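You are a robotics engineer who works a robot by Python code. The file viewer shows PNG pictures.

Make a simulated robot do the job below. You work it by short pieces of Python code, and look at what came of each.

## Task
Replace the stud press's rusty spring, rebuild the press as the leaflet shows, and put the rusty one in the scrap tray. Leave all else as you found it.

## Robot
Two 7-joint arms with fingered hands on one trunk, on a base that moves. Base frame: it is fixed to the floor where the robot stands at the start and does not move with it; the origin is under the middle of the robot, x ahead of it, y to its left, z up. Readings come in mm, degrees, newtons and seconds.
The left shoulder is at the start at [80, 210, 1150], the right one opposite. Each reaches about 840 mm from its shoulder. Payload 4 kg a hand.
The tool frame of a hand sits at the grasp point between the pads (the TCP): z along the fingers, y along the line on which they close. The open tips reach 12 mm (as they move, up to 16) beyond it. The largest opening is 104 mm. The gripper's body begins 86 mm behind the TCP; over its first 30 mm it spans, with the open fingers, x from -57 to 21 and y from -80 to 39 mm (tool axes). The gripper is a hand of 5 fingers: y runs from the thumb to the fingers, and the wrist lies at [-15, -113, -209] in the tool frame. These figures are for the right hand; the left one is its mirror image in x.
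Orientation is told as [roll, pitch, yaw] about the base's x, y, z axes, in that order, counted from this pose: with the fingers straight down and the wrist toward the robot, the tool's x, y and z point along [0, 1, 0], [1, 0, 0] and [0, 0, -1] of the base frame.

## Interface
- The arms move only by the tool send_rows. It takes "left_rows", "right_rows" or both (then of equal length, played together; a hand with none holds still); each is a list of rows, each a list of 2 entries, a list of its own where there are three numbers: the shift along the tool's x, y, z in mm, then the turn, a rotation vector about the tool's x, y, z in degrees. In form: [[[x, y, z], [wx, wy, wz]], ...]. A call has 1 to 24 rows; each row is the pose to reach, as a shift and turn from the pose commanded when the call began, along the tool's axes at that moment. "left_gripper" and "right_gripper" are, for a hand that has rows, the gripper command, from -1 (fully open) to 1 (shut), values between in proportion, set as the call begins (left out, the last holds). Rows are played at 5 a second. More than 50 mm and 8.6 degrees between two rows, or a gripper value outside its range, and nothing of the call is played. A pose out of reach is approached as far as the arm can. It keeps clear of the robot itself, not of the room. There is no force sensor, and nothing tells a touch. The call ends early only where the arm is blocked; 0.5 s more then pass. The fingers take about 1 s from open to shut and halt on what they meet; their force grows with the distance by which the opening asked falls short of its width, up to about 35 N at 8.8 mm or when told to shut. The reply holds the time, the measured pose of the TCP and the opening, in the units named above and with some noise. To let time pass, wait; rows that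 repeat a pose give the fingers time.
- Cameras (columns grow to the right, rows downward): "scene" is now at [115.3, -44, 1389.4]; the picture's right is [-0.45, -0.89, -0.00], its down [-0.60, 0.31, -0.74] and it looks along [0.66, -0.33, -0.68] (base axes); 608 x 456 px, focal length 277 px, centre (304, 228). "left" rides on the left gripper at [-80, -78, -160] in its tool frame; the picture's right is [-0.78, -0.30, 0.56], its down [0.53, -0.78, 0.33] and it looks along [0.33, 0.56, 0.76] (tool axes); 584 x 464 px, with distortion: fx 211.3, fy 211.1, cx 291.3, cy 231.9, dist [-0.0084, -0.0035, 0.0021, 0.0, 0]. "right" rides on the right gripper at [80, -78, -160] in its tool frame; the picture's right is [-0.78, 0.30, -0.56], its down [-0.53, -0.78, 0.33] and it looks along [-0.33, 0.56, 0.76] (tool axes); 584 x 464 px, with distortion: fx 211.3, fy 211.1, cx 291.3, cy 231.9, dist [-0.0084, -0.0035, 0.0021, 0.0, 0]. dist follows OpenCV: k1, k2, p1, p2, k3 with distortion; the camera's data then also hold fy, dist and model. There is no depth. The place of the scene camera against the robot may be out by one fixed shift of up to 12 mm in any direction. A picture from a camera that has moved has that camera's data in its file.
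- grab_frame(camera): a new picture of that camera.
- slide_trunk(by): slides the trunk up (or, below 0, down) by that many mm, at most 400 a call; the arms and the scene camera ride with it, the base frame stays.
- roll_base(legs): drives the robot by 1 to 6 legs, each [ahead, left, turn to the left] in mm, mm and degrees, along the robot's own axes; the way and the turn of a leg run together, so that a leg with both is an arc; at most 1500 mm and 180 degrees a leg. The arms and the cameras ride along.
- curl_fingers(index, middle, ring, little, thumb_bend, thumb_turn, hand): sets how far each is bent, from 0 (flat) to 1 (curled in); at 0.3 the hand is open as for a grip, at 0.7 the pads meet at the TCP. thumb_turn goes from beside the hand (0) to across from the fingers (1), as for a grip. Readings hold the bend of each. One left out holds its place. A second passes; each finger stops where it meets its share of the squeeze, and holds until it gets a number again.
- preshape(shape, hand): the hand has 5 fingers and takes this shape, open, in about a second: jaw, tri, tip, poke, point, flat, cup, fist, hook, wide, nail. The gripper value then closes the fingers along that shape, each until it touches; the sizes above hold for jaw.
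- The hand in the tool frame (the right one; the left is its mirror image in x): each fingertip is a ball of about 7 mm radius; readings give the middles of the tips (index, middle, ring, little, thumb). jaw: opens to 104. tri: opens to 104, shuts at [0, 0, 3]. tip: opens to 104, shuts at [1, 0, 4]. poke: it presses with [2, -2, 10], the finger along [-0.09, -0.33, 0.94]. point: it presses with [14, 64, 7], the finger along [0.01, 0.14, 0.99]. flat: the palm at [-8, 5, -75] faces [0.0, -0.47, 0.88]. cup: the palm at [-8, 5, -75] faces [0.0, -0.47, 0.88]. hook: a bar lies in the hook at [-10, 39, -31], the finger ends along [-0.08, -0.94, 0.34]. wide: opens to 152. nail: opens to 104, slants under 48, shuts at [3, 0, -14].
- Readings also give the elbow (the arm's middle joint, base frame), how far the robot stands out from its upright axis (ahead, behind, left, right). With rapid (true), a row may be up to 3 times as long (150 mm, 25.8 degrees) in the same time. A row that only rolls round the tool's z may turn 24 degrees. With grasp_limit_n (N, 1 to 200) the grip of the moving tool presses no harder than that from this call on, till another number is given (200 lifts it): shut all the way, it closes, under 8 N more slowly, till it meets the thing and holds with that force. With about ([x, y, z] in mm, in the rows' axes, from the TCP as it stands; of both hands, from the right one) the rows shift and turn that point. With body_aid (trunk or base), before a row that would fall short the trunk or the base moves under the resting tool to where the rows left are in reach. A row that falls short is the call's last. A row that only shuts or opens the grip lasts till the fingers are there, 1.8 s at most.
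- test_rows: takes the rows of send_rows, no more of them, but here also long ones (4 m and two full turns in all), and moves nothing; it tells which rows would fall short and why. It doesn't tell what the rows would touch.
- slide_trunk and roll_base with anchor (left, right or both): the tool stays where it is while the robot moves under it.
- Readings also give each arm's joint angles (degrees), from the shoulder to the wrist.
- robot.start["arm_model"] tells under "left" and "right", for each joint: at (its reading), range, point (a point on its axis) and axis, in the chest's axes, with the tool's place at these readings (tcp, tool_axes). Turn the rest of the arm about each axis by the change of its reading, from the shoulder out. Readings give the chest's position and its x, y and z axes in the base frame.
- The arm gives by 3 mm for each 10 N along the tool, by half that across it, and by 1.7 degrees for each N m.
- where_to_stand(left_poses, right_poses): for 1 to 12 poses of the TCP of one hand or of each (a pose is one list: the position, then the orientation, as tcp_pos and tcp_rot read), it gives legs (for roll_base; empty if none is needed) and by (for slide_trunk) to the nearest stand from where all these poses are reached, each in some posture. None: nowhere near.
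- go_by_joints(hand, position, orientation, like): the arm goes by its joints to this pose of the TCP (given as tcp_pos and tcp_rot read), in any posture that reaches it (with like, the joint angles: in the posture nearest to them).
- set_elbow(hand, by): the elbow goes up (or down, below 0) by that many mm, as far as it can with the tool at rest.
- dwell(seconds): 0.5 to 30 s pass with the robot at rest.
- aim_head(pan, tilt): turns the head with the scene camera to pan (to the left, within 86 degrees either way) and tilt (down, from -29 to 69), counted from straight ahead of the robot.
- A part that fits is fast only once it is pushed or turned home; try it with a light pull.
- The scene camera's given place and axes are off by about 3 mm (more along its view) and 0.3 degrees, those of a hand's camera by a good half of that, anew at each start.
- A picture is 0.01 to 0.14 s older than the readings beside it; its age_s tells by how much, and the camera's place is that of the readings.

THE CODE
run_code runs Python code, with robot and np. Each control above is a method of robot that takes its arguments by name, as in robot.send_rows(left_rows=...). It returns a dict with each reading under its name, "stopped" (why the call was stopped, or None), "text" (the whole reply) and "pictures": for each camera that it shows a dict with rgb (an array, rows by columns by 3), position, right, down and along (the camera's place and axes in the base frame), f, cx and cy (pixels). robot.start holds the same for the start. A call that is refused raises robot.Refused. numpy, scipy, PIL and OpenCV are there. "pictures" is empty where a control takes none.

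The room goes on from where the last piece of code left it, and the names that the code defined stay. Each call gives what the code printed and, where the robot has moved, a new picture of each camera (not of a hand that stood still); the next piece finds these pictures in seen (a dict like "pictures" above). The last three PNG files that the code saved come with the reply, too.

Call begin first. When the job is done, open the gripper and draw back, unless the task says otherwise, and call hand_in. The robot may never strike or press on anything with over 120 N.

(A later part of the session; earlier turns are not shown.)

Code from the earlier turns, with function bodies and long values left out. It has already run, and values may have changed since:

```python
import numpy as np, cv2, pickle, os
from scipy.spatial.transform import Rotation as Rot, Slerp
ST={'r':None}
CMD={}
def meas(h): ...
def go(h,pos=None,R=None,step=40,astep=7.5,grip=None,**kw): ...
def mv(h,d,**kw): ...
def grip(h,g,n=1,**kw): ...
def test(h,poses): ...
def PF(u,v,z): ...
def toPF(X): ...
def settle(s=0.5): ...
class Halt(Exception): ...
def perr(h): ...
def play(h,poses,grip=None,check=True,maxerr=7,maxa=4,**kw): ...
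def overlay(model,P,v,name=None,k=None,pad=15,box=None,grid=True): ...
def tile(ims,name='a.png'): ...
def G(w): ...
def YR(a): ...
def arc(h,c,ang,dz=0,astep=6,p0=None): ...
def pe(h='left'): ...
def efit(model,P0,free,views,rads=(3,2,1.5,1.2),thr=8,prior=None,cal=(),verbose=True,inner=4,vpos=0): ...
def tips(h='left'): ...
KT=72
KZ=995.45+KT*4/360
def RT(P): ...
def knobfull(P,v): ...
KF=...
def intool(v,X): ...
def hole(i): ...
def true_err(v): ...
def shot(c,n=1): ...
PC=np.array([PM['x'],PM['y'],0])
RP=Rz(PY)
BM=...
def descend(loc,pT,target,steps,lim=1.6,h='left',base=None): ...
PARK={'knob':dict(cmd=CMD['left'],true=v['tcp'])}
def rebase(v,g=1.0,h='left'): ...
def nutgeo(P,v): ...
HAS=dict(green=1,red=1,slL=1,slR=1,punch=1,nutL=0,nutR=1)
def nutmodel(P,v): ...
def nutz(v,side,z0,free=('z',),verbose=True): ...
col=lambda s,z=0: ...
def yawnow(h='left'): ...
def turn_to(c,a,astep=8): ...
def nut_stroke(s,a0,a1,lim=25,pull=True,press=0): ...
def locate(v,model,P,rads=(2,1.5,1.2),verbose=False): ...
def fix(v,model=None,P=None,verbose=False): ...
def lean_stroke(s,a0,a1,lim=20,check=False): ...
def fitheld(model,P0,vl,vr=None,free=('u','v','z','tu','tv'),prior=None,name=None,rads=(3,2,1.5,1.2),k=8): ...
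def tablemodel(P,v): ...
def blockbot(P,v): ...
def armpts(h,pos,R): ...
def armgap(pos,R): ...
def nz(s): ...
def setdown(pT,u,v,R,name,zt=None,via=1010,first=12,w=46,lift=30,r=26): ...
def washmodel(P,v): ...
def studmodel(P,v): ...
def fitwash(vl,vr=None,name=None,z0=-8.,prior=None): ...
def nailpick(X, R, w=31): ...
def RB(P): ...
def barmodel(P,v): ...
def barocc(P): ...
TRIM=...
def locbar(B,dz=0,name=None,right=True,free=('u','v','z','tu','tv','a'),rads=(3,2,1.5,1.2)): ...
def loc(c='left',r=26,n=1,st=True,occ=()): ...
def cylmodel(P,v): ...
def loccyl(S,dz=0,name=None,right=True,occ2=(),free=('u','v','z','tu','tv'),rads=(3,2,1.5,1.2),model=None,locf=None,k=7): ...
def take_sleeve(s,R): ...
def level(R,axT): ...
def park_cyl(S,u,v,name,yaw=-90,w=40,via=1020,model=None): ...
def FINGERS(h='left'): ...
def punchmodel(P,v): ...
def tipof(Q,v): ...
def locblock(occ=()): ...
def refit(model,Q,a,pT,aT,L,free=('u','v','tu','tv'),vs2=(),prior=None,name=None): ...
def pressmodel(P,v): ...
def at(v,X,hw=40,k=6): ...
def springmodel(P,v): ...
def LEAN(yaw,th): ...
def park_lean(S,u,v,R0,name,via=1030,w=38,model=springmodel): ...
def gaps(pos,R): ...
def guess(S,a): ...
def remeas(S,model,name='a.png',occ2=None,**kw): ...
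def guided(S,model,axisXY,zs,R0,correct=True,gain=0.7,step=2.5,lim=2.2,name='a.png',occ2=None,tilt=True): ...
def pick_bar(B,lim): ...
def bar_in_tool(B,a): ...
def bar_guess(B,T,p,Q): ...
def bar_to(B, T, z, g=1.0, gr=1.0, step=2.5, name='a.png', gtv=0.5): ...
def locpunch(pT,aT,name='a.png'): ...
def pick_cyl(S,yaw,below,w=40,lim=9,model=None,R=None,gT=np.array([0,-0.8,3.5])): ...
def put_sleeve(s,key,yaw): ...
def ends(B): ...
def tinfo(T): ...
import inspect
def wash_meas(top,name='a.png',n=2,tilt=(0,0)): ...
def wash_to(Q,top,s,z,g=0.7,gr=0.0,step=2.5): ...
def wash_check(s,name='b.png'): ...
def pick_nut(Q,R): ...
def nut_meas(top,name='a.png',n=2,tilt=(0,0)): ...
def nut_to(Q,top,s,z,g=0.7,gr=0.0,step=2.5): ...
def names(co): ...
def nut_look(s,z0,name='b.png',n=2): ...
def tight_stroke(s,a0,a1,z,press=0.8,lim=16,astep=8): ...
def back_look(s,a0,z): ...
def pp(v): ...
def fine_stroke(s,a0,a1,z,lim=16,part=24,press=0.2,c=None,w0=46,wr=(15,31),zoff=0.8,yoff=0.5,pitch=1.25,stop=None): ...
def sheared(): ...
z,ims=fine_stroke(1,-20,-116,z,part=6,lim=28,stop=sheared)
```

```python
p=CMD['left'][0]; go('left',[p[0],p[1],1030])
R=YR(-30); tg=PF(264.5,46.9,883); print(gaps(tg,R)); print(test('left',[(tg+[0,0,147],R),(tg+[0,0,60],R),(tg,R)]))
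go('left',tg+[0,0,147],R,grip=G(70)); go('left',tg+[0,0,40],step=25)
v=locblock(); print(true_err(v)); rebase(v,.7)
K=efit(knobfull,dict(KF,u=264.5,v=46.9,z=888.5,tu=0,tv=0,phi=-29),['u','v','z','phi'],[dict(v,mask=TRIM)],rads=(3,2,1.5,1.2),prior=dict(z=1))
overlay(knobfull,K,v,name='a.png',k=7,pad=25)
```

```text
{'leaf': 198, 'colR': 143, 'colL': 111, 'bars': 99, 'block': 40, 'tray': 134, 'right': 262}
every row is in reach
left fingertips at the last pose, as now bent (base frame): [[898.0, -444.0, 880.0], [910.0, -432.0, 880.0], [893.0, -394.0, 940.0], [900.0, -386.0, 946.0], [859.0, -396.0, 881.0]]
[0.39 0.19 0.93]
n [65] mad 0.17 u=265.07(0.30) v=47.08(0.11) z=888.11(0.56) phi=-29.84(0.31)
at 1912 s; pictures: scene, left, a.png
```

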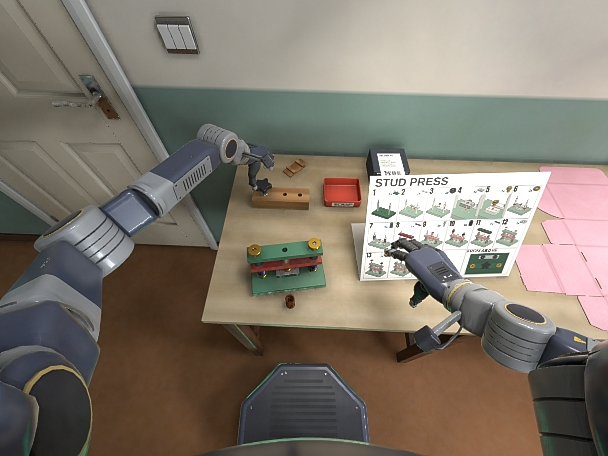

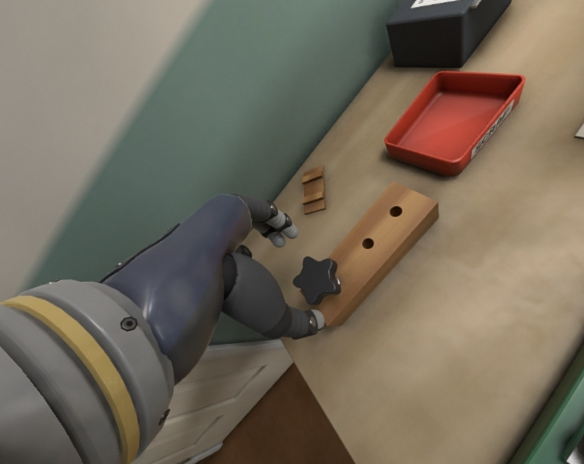

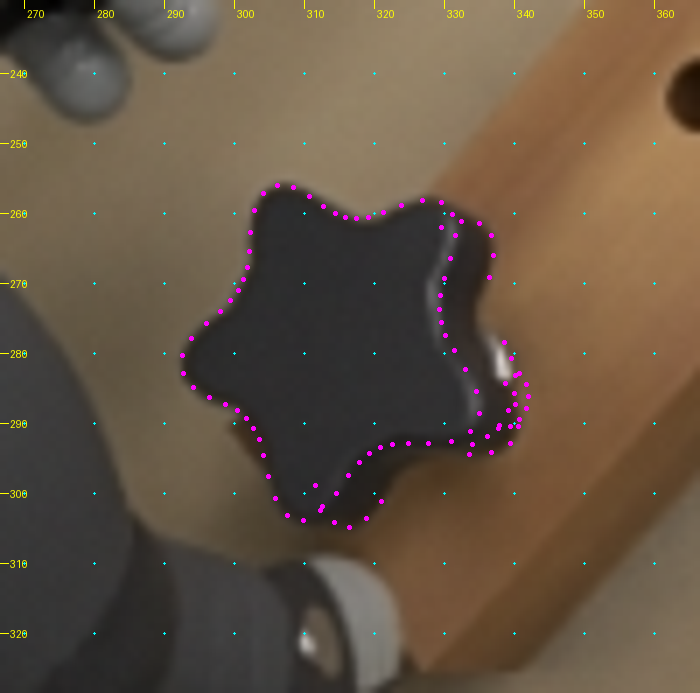

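```python
tg=PF(264.9,47.0,888.3-6)+R@[0,-0.8,0]
go('left',tg+[0,0,14],step=13); v=locblock(); print(true_err(v)); rebase(v,.6); go('left',tg,step=5); v=locblock(); print(true_err(v))
grip('left',1,n=2,grasp_limit_n=20); settle(); w=ST['r']['left_grip_width']; print(w,tips()[[0,1,4]].ravel())
if not 33<w<44: raise Halt('width')
mv('left',[0,0,12],step=3); v=locblock(); print(true_err(v),ST['r']['left_grip_width'])
mv('left',[0,0,28],step=5); v=locblock(); print(true_err(v),ST['r']['left_grip_width'])
K=efit(knobfull,dict(K,z=K['z']+40),['u','v','z','phi','tu','tv'],[dict(v,mask=TRIM)],rads=(3,2,1.5,1.2),prior=dict(z=1,tu=3,tv=3))
overlay(knobfull,K,v,name='a.png',k=7,pad=25); print(intool(v,PF(K['u'],K['v'],K['z'])))
```

```text
[ 0.52 -0.22 -0.12]
[ 0.32 -1.14  1.06]
38.1 [ -8.5  25.2   3.5   8.6  25.3   4.5  -0.2 -29.5   3.4]
[ 0.35 -0.66  0.25] 38.4
[ 0.48 -0.55 -0.07] 36.8
n [47] mad 0.20 u=263.13(0.39) v=48.56(0.14) z=927.36(0.58) phi=-29.41(0.39) tu=1.22(0.31) tv=-0.35(0.29)
[ 0.7  -2.19 -5.13]
at 1922 s; pictures: scene, left, a.png
```

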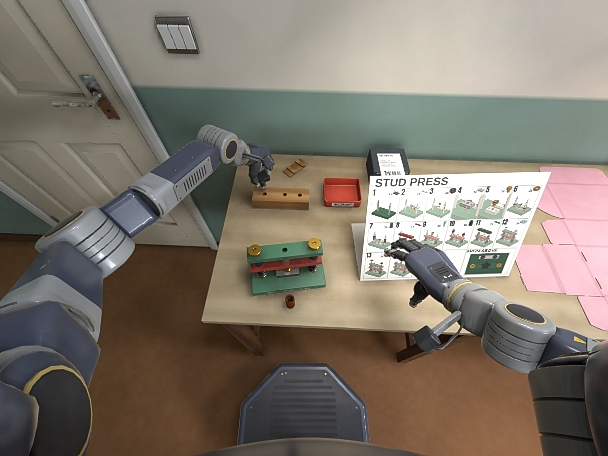

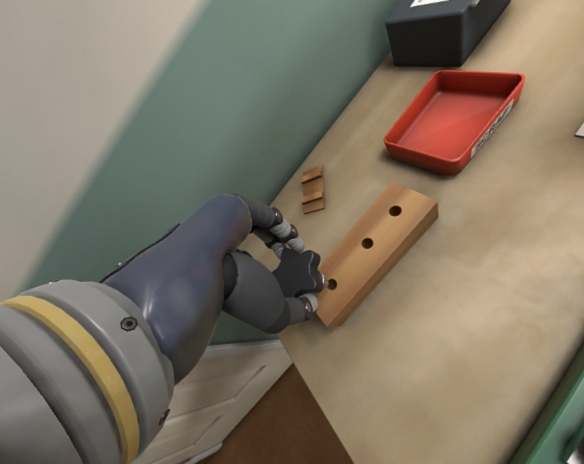

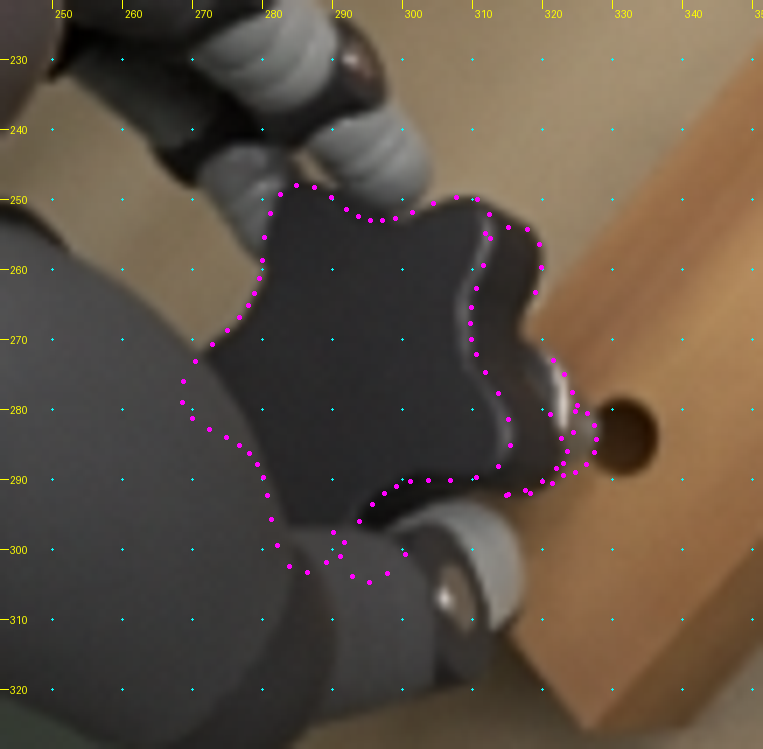

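```python
topK=intool(v,PF(K['u'],K['v'],K['z']))
p=CMD['left'][0]; go('left',[p[0],p[1],1050],step=25)
R=YR(0); q=PF(0,0,1028)-R@topK; print(gaps(q,R))
go('left',[q[0],q[1],1050],R,step=30,astep=6); go('left',q,step=8)
def knob_meas(topK,K,name='a.png',n=2):
    c=meas('left')[0]+meas('left')[1]@topK; o=[('cyl',c,-15,0,28,np.eye(3)),('cyl',c,-66,-15,12,np.eye(3))]
    vl=loc(n=n,occ=o); vr=loc('right',st=False,n=n,occ=o); u0=toPF(vl['tcp'][0]+vl['tcp'][1]@topK)
    vs=[dict(vl,mask=TRIM,occ=[]),dict(vr,occ=FINGERS())]
    K=efit(knobfull,dict(K,u=u0[0],v=u0[1],z=u0[2],phi=yawnow()+0.5),['u','v','z','tu','tv','phi'],vs,rads=(2.5,2,1.5,1.2),prior=dict(tu=2,tv=2,z=1.5),verbose=False)
    tile([overlay(knobfull,K,x,k=7,pad=20) for x in vs],name)
    c=PF(K['u'],K['v'],K['z']); K['tip']=toPF(c-RT(K)[:,2]*K['L']); K['tipT']=intool(vl,c-RT(K)[:,2]*K['L']); topK=intool(vl,c)
    print('knob %.2f %.2f %.2f tu%.1f tv%.1f phi%.1f mad%.2f'%tuple(K[k] for k in 'u v z tu tv phi mad'.split()),'tip',K['tip'],'tipT',K['tipT'],'te',true_err(vl),'w',ST['r']['left_grip_width']); return K,topK
def knob_to(K,topK,z,g=0.7,gr=0.0,step=2.5):
    p,Qc=CMD['left']; R=RP@Rot.from_rotvec(np.radians([-K['tu']*gr,-K['tv']*gr,0])).as_matrix()@RP.T@Qc
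    go('left',p+Qc@K['tipT']+RP@[-g*K['tip'][0],-g*K['tip'][1],z-K['z']]-R@K['tipT'],R,step=step)
    return knob_meas(topK,dict(K,tu=K['tu']*(1-gr),tv=K['tv']*(1-gr)))
K,topK=knob_meas(topK,dict(K,tu=0.5,tv=0))
```

```text
{'leaf': 182, 'colR': 61, 'colL': 48, 'bars': 247, 'block': 226, 'tray': 248, 'right': 106}
knob -0.24 1.47 1027.39 tu0.0 tv-1.2 phi0.2 mad0.19 tip [  1.09   1.5  962.77] tipT [ 0.93 -0.79 60.14] te [-0.27  1.49  0.05] w 36.1
at 1927 s; pictures: scene, left, a.png
```

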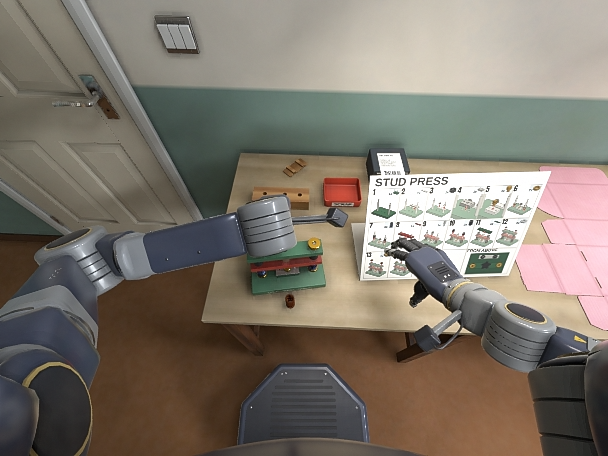

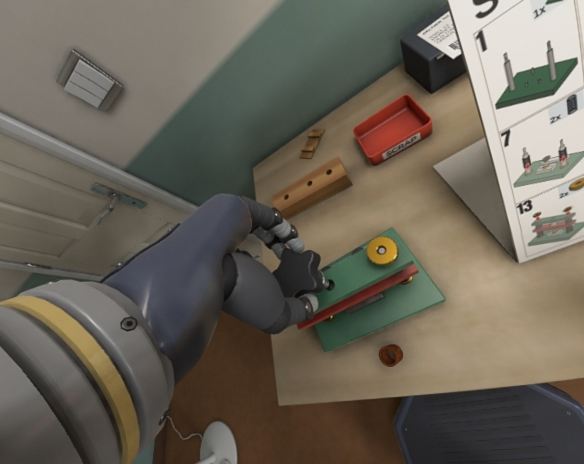

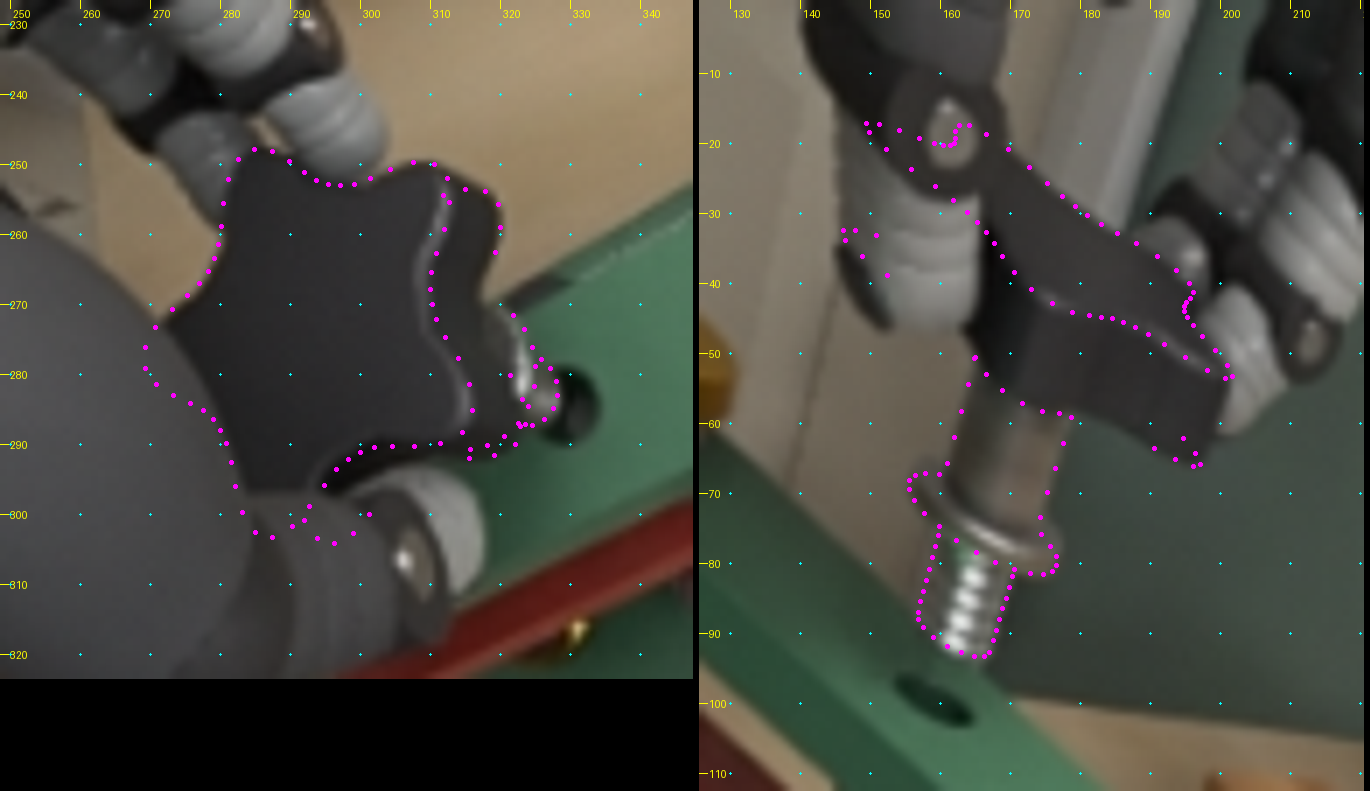

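```python
K,topK=knob_to(K,topK,1021,g=0.8,gr=0.7)
K,topK=knob_to(K,topK,1017.5,g=0.7,gr=0.5)
for i in range(3):
    if np.hypot(*K['tip'][:2])<0.7: break
    K,topK=knob_to(K,topK,1017,g=0.6)
for z in (1015,1013,1011):
    K,topK=knob_to(K,topK,z,g=0.4)
    if K['z']-z>1.2: print('stall'); break
```

```text
knob -0.05 -0.66 1021.64 tu0.3 tv-0.6 phi0.2 mad0.21 tip [  0.57  -0.37 957.01] tipT [ 1.18 -0.72 60.53] te [-0.23  0.35  1.07] w 36.1
knob 0.26 0.18 1016.52 tu0.7 tv-0.1 phi0.3 mad0.21 tip [  0.38   0.99 951.89] tipT [ 1.66 -0.49 60.65] te [-0.12  0.81  0.21] w 36.1
knob 0.60 -0.26 1016.69 tu1.5 tv0.2 phi0.1 mad0.21 tip [  0.35   1.4  952.08] tipT [ 2.64 -0.52 61.03] te [0.11 0.83 0.3 ] w 36.1
knob -0.43 -0.60 1017.83 tu0.3 tv0.1 phi0.4 mad0.22 tip [ -0.5   -0.26 953.2 ] tipT [ 1.54 -0.24 61.47] te [-0.76  1.12  1.56] w 36.1
knob -0.02 0.82 1015.03 tu0.4 tv-1.0 phi-0.2 mad0.20 tip [  1.15   1.21 950.4 ] tipT [ 1.82  0.18 60.32] te [0.12 2.2  0.46] w 36.1
knob 0.05 0.73 1015.02 tu0.5 tv-0.9 phi-0.2 mad0.20 tip [  1.1    1.29 950.39] tipT [ 2.02  0.07 60.04] te [0.54 2.57 2.2 ] w 36.1
stall
at 1934 s; pictures: scene, left, a.png
```

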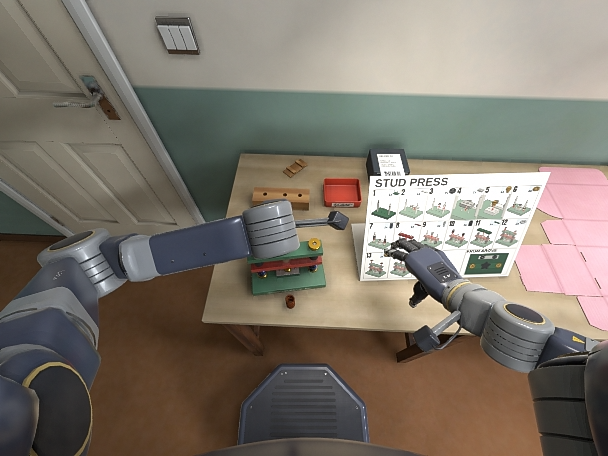

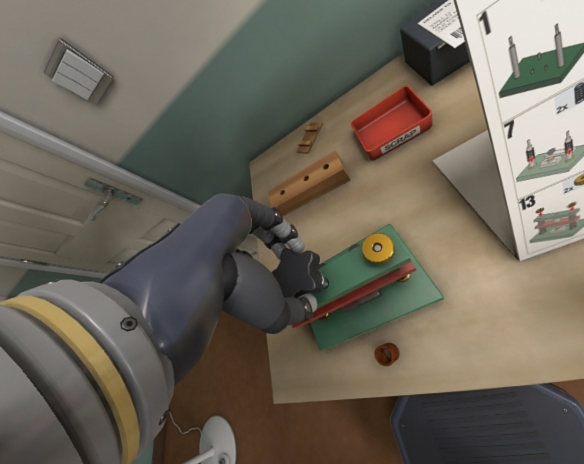

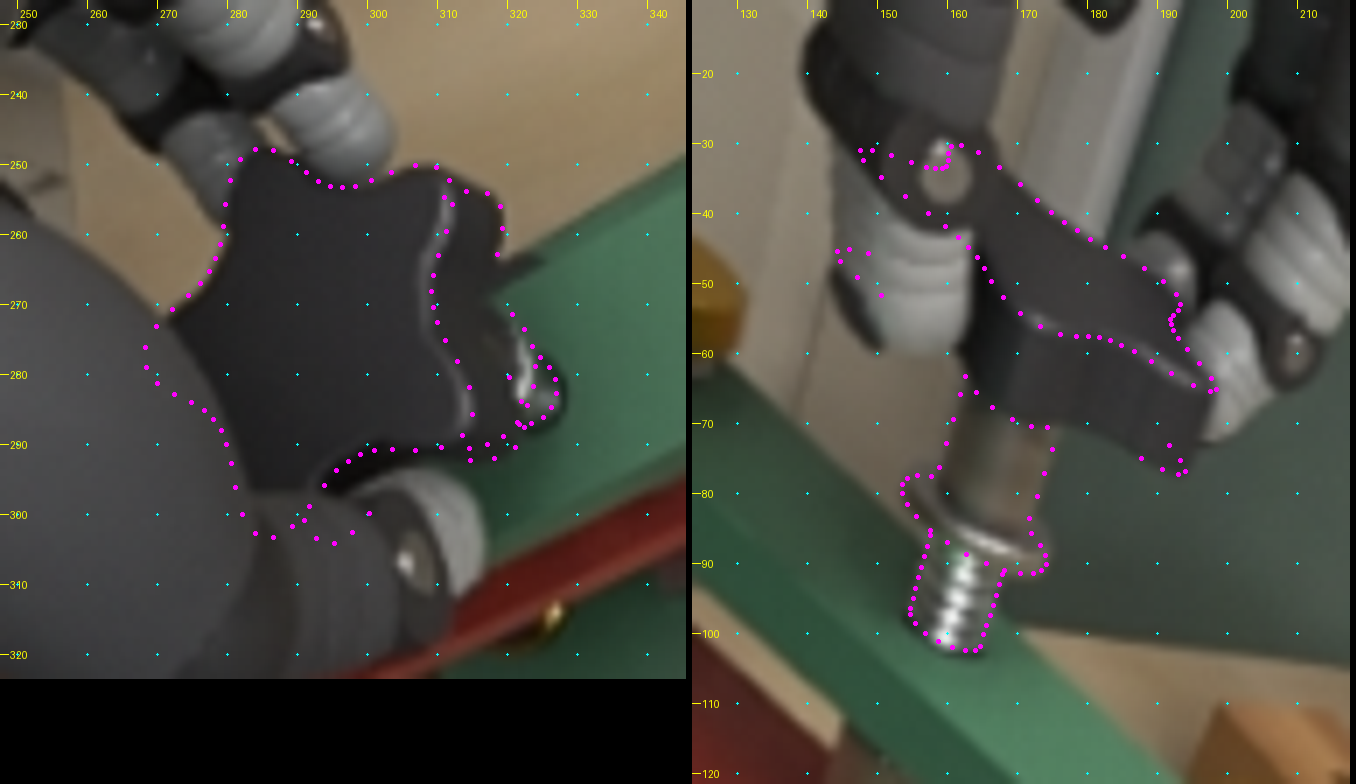

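```python
mv('left',[0,0,3.5]); K,topK=knob_meas(topK,K,n=3)
for i in range(5):
    if np.hypot(*K['tip'][:2])<0.5: break
    K,topK=knob_to(K,topK,1016.3,g=0.7,gr=0.3)
K,topK=knob_to(K,topK,1014.5,g=0.3)
K,topK=knob_to(K,topK,K['z']-1.5,g=0.3)
```

```text
knob 0.04 0.82 1015.01 tu0.5 tv-1.1 phi-0.3 mad0.18 tip [  1.32   1.34 950.39] tipT [ 1.8   0.55 60.73] te [ 0.48  2.73 -0.62] w 35.8
knob -0.28 0.67 1015.23 tu0.4 tv-1.1 phi-0.2 mad0.17 tip [  0.96   1.14 950.61] tipT [ 1.8   0.37 60.41] te [ 0.75  3.55 -2.  ] w 35.8
knob -2.64 -4.03 1018.79 tu-0.3 tv0.2 phi2.1 mad0.20 tip [ -2.91  -4.41 954.15] tipT [ 0.15 -0.69 60.55] te [-1.09  0.69  0.58] w 36.0
knob 0.25 -0.63 1015.78 tu-0.6 tv-0.1 phi1.2 mad0.20 tip [  0.33  -1.35 951.14] tipT [ 0.81  0.42 61.38] te [-0.8   0.32  0.92] w 36.2
knob -0.08 0.65 1016.35 tu0.5 tv-0.6 phi-0.5 mad0.21 tip [  0.57   1.22 951.72] tipT [ 1.75  0.38 60.52] te [-0.56  0.49  0.11] w 35.9
knob 0.02 0.70 1015.16 tu0.4 tv-0.9 phi-1.2 mad0.21 tip [  1.05   1.2  950.54] tipT [ 2.09  1.   60.57] te [-0.42  1.15 -0.95] w 35.9
knob -0.16 0.59 1015.25 tu0.4 tv-1.0 phi-1.1 mad0.23 tip [  0.95   1.02 950.62] tipT [ 1.84  0.73 60.08] te [ 0.07  1.63 -0.69] w 35.8
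knob -0.11 0.73 1015.17 tu0.2 tv-0.9 phi-0.9 mad0.21 tip [  0.94   0.91 950.54] tipT [ 1.88  0.84 60.28] te [0.13 1.83 0.93] w 35.8
at 1943 s; pictures: scene, a.png
```

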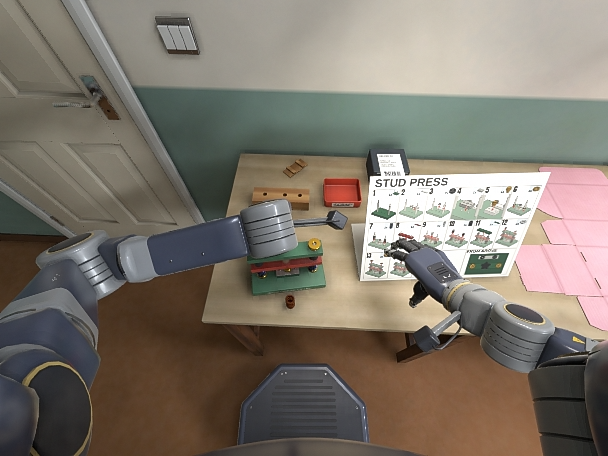

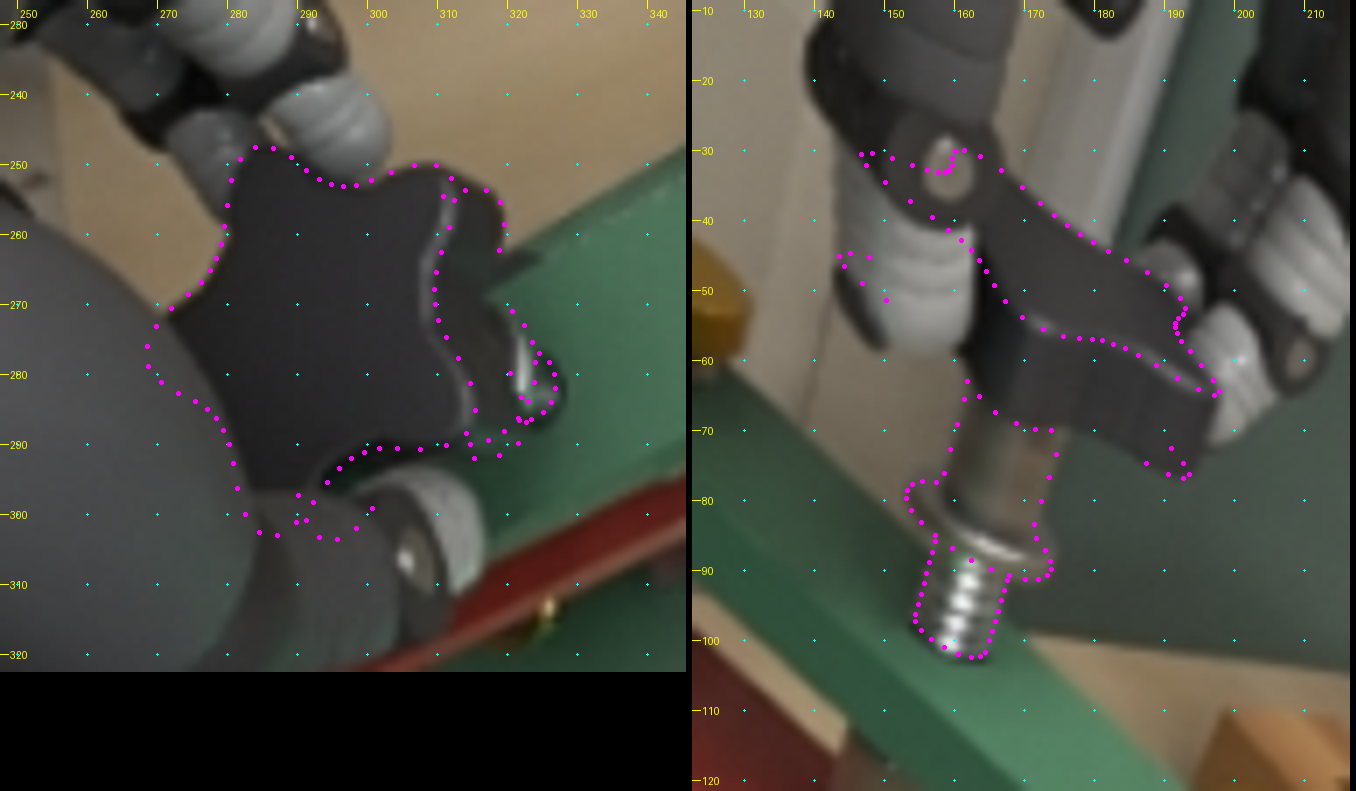

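```python
mv('left',RP@[0,1.2,-0.3]); 
c=CMD['left'][0]+CMD['left'][1]@topK; print(toPF(c))
play('left',arc('left',c,-72,dz=-72*4/360,astep=6)); print(pe(),perr('left')[1],ST['r']['left_grip_width'])
K,topK=knob_meas(topK,K)
play('left',arc('left',c,-72,dz=-72*4/360,astep=6)); print(pe(),perr('left')[1],ST['r']['left_grip_width'])
K,topK=knob_meas(topK,K)
```

```text
[  -0.2     0.08 1013.96]
[-0.49  1.67  2.79] [-0.76 -0.43 -0.12] 35.8
knob -0.01 0.31 1014.59 tu0.5 tv-0.5 phi-69.9 mad0.18 tip [  0.57   0.89 949.96] tipT [ 1.8  -0.94 60.07] te [0.48 0.08 1.19] w 35.8
[-1.22 -0.24  1.29] [-0.36  0.17 -0.12] 36.2
knob 0.02 0.11 1013.80 tu0.9 tv-0.6 phi-144.5 mad0.24 tip [  0.68   1.17 949.18] tipT [ 1.22 -2.85 59.78] te [-1.46 -0.67  0.85] w 36.2
at 1949 s; pictures: scene, left, a.png
```

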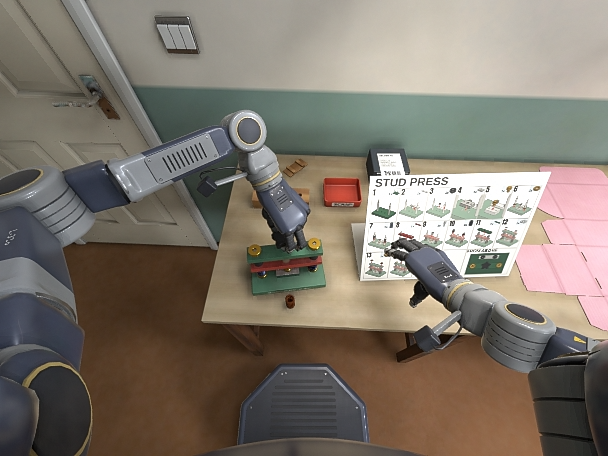

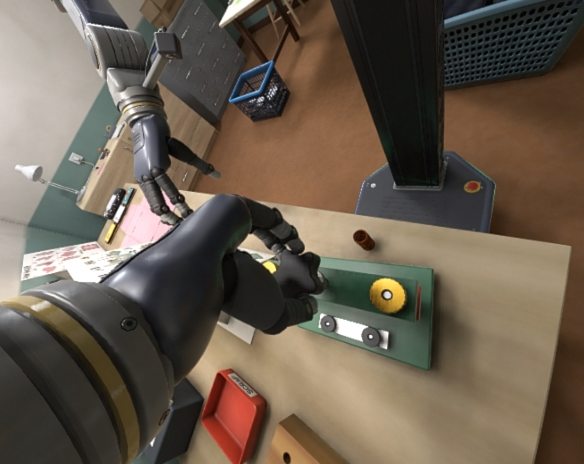

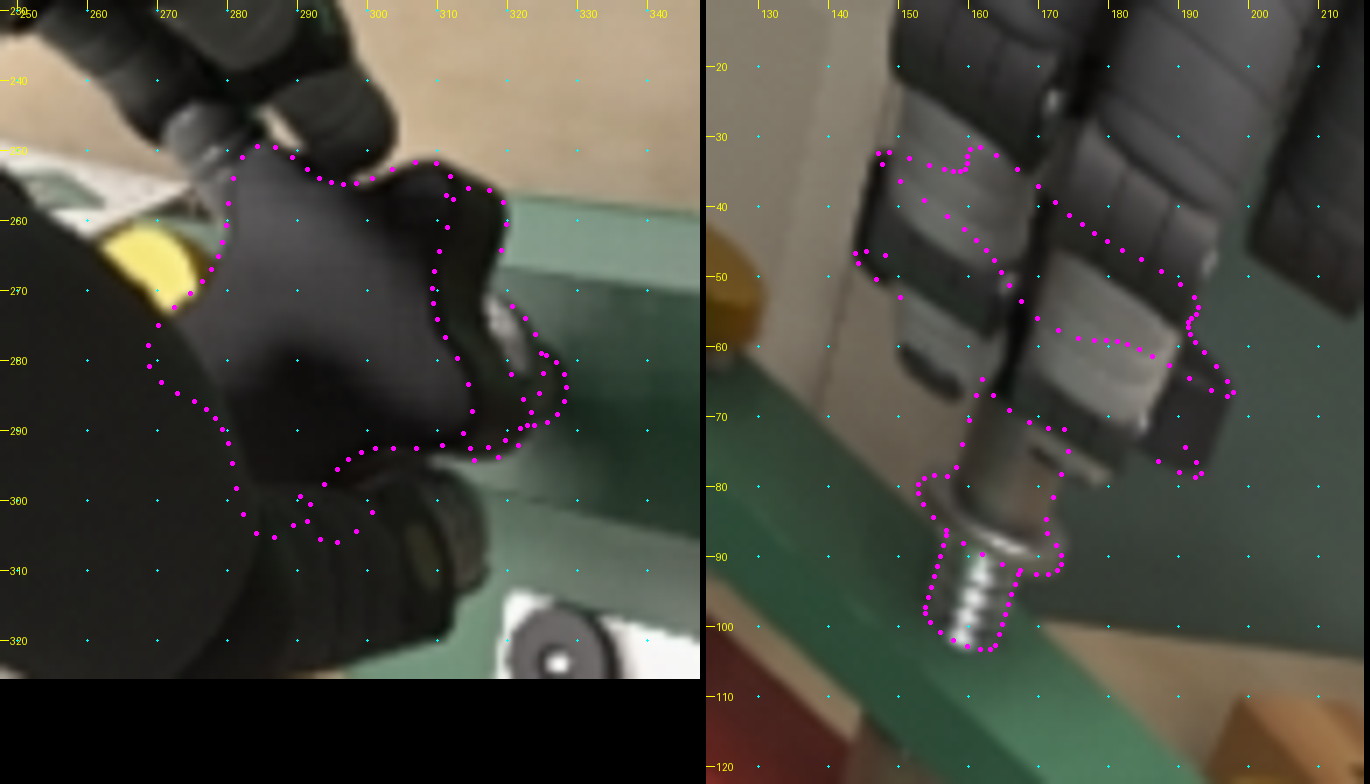

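```python
mv('left',[0,0,3.5]); K2,_=knob_meas(topK,K)
mv('left',[0,0,-2.7])
if K2['z']>K['z']+1.2: raise Halt('comes out')
grip('left',G(70),n=2); mv('left',[0,0,26],step=10); turn_to(PC,0,astep=16)
def knob_look(z,phi=0,name='b.png',n=2):
    o=[('cyl',PF(0,0,z),-15,0,28,np.eye(3)),('cyl',PF(0,0,z),-46,-15,12,np.eye(3))]
    vl=loc(n=n,occ=o); vr=loc('right',st=False,n=n,occ=o); vs=[dict(vl,mask=TRIM,occ=[]),dict(vr,occ=FINGERS())]
    m=lambda P,v:(knobfull(P,v)[0][:4],knobfull(P,v)[1])
    K=efit(m,dict(KF,u=0,v=0,z=z,tu=0,tv=0,phi=phi),['u','v','z','phi'],vs,rads=(3,2,1.5,1.2),verbose=False)
    tile([overlay(m,K,x,k=7,pad=20) for x in vs],name); print('knob %.2f %.2f %.2f phi%.1f mad%.2f'%tuple(K[k] for k in 'u v z phi mad'.split()),'expected z %.2f'%z,'te',true_err(vl)); return K,vl
K,v=knob_look(1013.8)
```

```text
knob 0.23 0.32 1014.69 tu2.5 tv-2.7 phi-143.2 mad0.28 tip [  3.23   3.13 950.18] tipT [ 1.57 -5.75 59.9 ] te [-1.42 -0.25 -1.61] w 36.1
knob 0.20 0.62 1013.72 phi-0.4 mad0.20 expected z 1013.80 te [-0.54  0.35  0.12]
at 1957 s; pictures: scene, left, a.png, b.png
```

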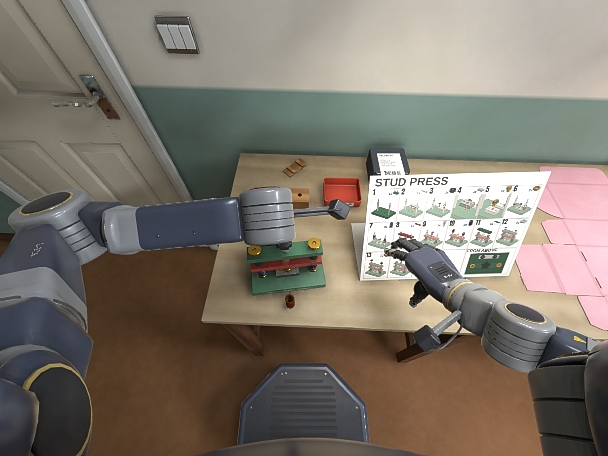

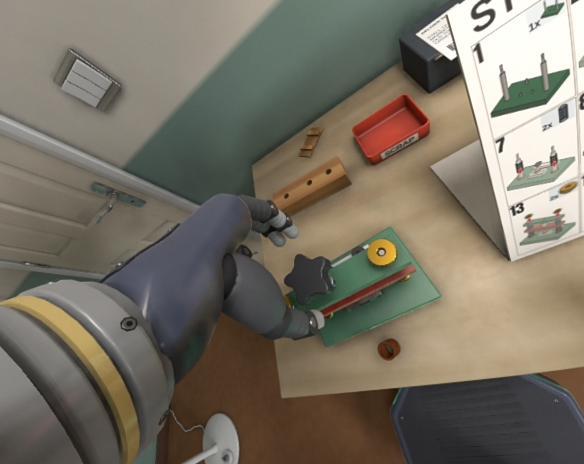

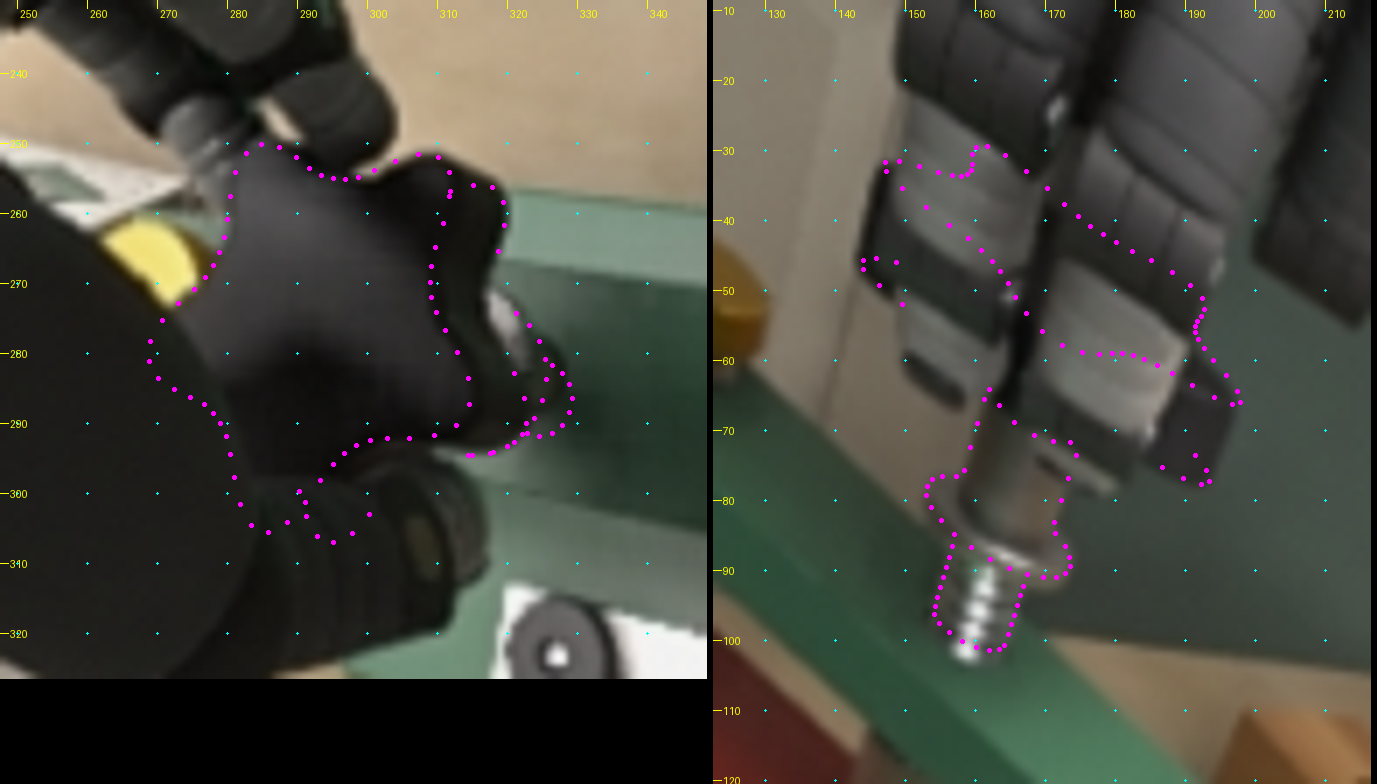

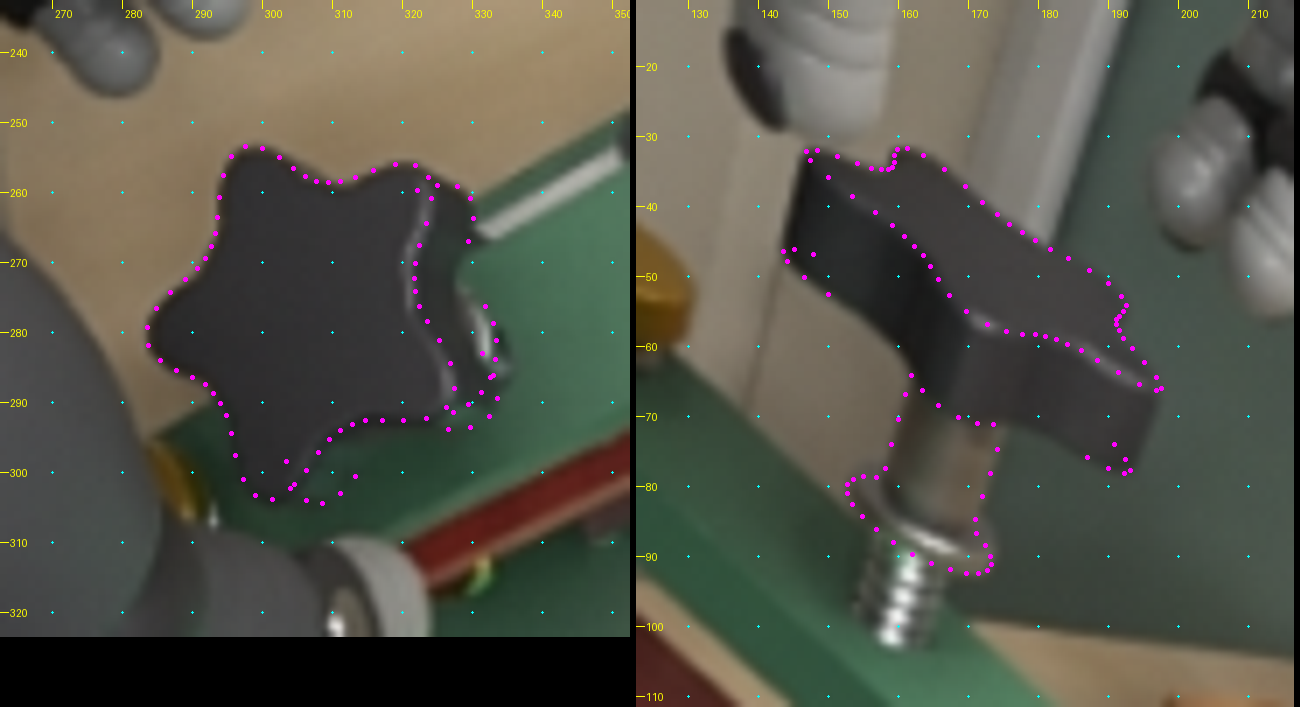

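```python
def kstroke(z,phi,ang=144,lim=20):
    R=YR(phi); c=PF(0,0.3,0)
    go('left',PF(0,0.3,z+20),R); go('left',PF(0,0.3,z-6)+R@[0,-0.3,0],R,step=10); settle()
    grip('left',1,n=2,grasp_limit_n=lim); w=ST['r']['left_grip_width']
    if not 33<w<44: raise Halt('width %.1f'%w)
    play('left',arc('left',c,-ang,dz=-ang*4/360,astep=6)); print('  w',w,ST['r']['left_grip_width'],'err',pe(),perr('left')[1],tips()[[0,1,4],0])
    grip('left',G(70),n=2); mv('left',[0,0,26],step=13); turn_to(CMD['left'][0],0,astep=16)
    ph=(phi-ang+36)%72-36
    K,v=knob_look(z-ang*4/360,ph); rebase(v,.4); return K
z=1013.7; phi=0
for i in range(5):
    K=kstroke(z,phi); z-=1.6; phi=K['phi']
    if abs(K['z']-z)>1 or abs(phi)>8: print('check'); break
```

```text
w 39.3 37.8 err [-0.95  0.73 -0.3 ] [-0.46 -0.19 -0.31] [-8.4  8.5 -1. ]
knob -0.10 0.35 1012.21 phi-0.6 mad0.20 expected z 1012.10 te [-0.85  0.5  -1.58]
  w 39.8 38.4 err [-0.54  0.72  0.5 ] [-0.13  0.05 -0.16] [-8.4  9.5  0.9]
knob 0.11 0.53 1010.55 phi-0.4 mad0.20 expected z 1010.50 te [-0.87  0.7  -0.02]
  w 38.4 37.4 err [-0.43  0.23  0.1 ] [-0.26  0.11 -0.61] [-8.8  9.3  0.4]
knob -0.00 0.61 1008.88 phi-0.6 mad0.20 expected z 1008.90 te [ 0.12  0.24 -0.71]
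  w 38.6 37.3 err [ 0.1  -0.26  1.6 ] [-0.63 -0.04 -0.34] [-8.9 10.9 -0.5]
knob 0.30 0.75 1007.23 phi-0.0 mad0.21 expected z 1007.30 te [-0.79  0.36  0.84]
  w 37.6 37.2 err [-1.01  0.51  0.8 ] [-0.08  0.18 -0.31] [-8.8  9.9 -0.2]
knob 0.30 0.67 1005.62 phi-0.2 mad0.22 expected z 1005.70 te [-0.43  0.11  0.03]
at 2035 s; pictures: scene, left, b.png
```

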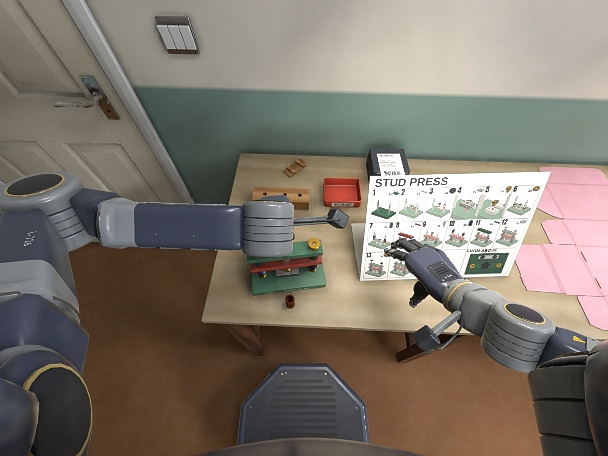

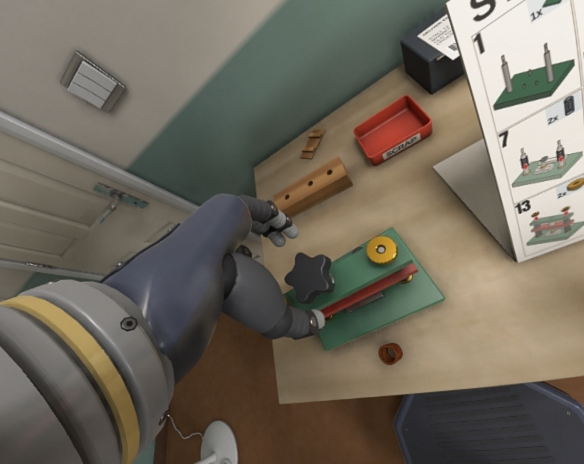

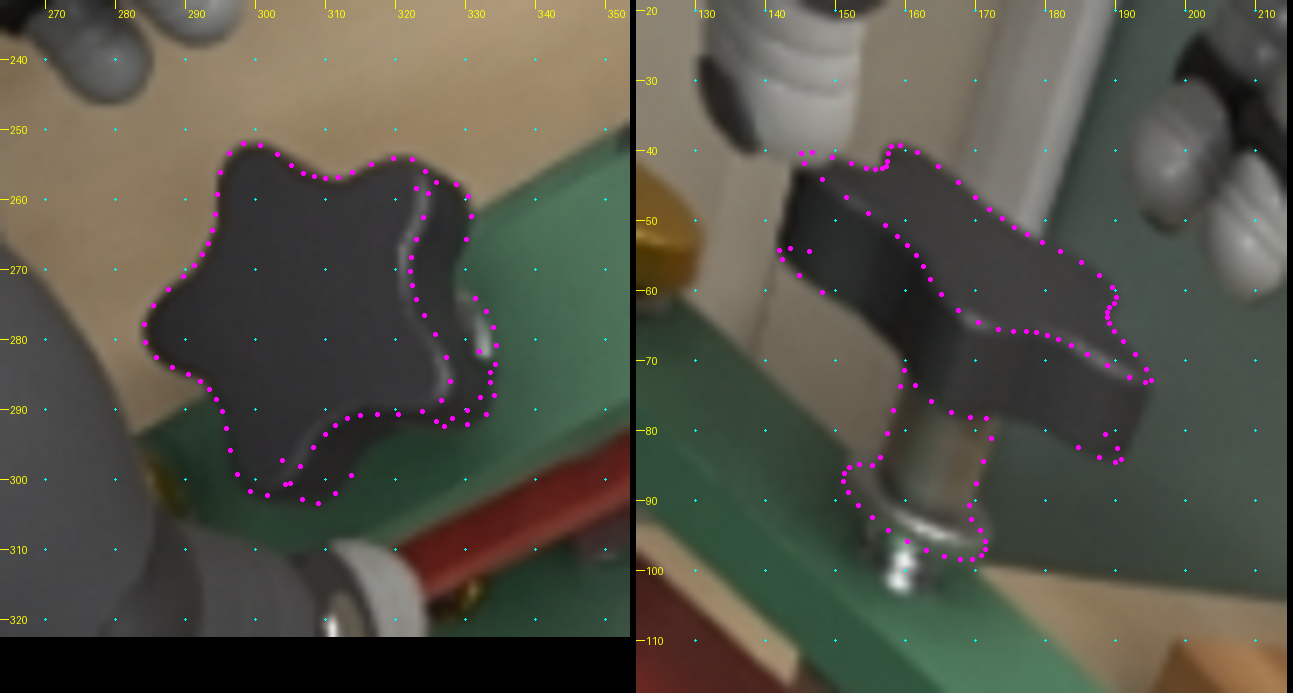

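```python
for i in range(5):
    K=kstroke(z,phi); z-=1.6; phi=K['phi']
    if abs(K['z']-z)>1 or abs(phi)>8: print('check'); break
```

```text
w 37.9 37.0 err [0.31 0.61 1.1 ] [-0.35  0.07 -0.56] [-9.7  8.6  0.1]
knob 0.26 0.73 1003.96 phi-0.8 mad0.21 expected z 1004.10 te [-0.18  0.11  0.92]
  w 38.3 36.8 err [-1.69  0.35 -0.8 ] [-0.26  0.11 -0.28] [-8.8  9.3 -1.6]
knob 0.27 0.80 1002.34 phi-0.5 mad0.20 expected z 1002.50 te [-0.    0.63  0.11]
  w 38.9 37.6 err [-0.96  0.32  0.2 ] [ 0.02 -0.32 -0.15] [-8.4  8.7 -0.6]
knob 0.12 0.71 1000.83 phi0.3 mad0.21 expected z 1000.90 te [-0.74 -0.56  0.05]
  w 36.7 35.9 err [-1.05  0.7  -1.1 ] [-0.26  0.11 -0.34] [-10.3  10.2   0.6]
knob 0.36 0.96 999.04 phi0.6 mad0.20 expected z 999.30 te [-0.56 -0.26  0.35]
  w 40.5 38.5 err [ 0.05 -0.48  0.4 ] [-0.04  0.09  0.12] [-9.1  9.2 -0.2]
knob 0.26 0.71 997.47 phi1.5 mad0.17 expected z 997.70 te [ 0.35  0.18 -0.19]
at 2111 s; pictures: scene, left, b.png
```

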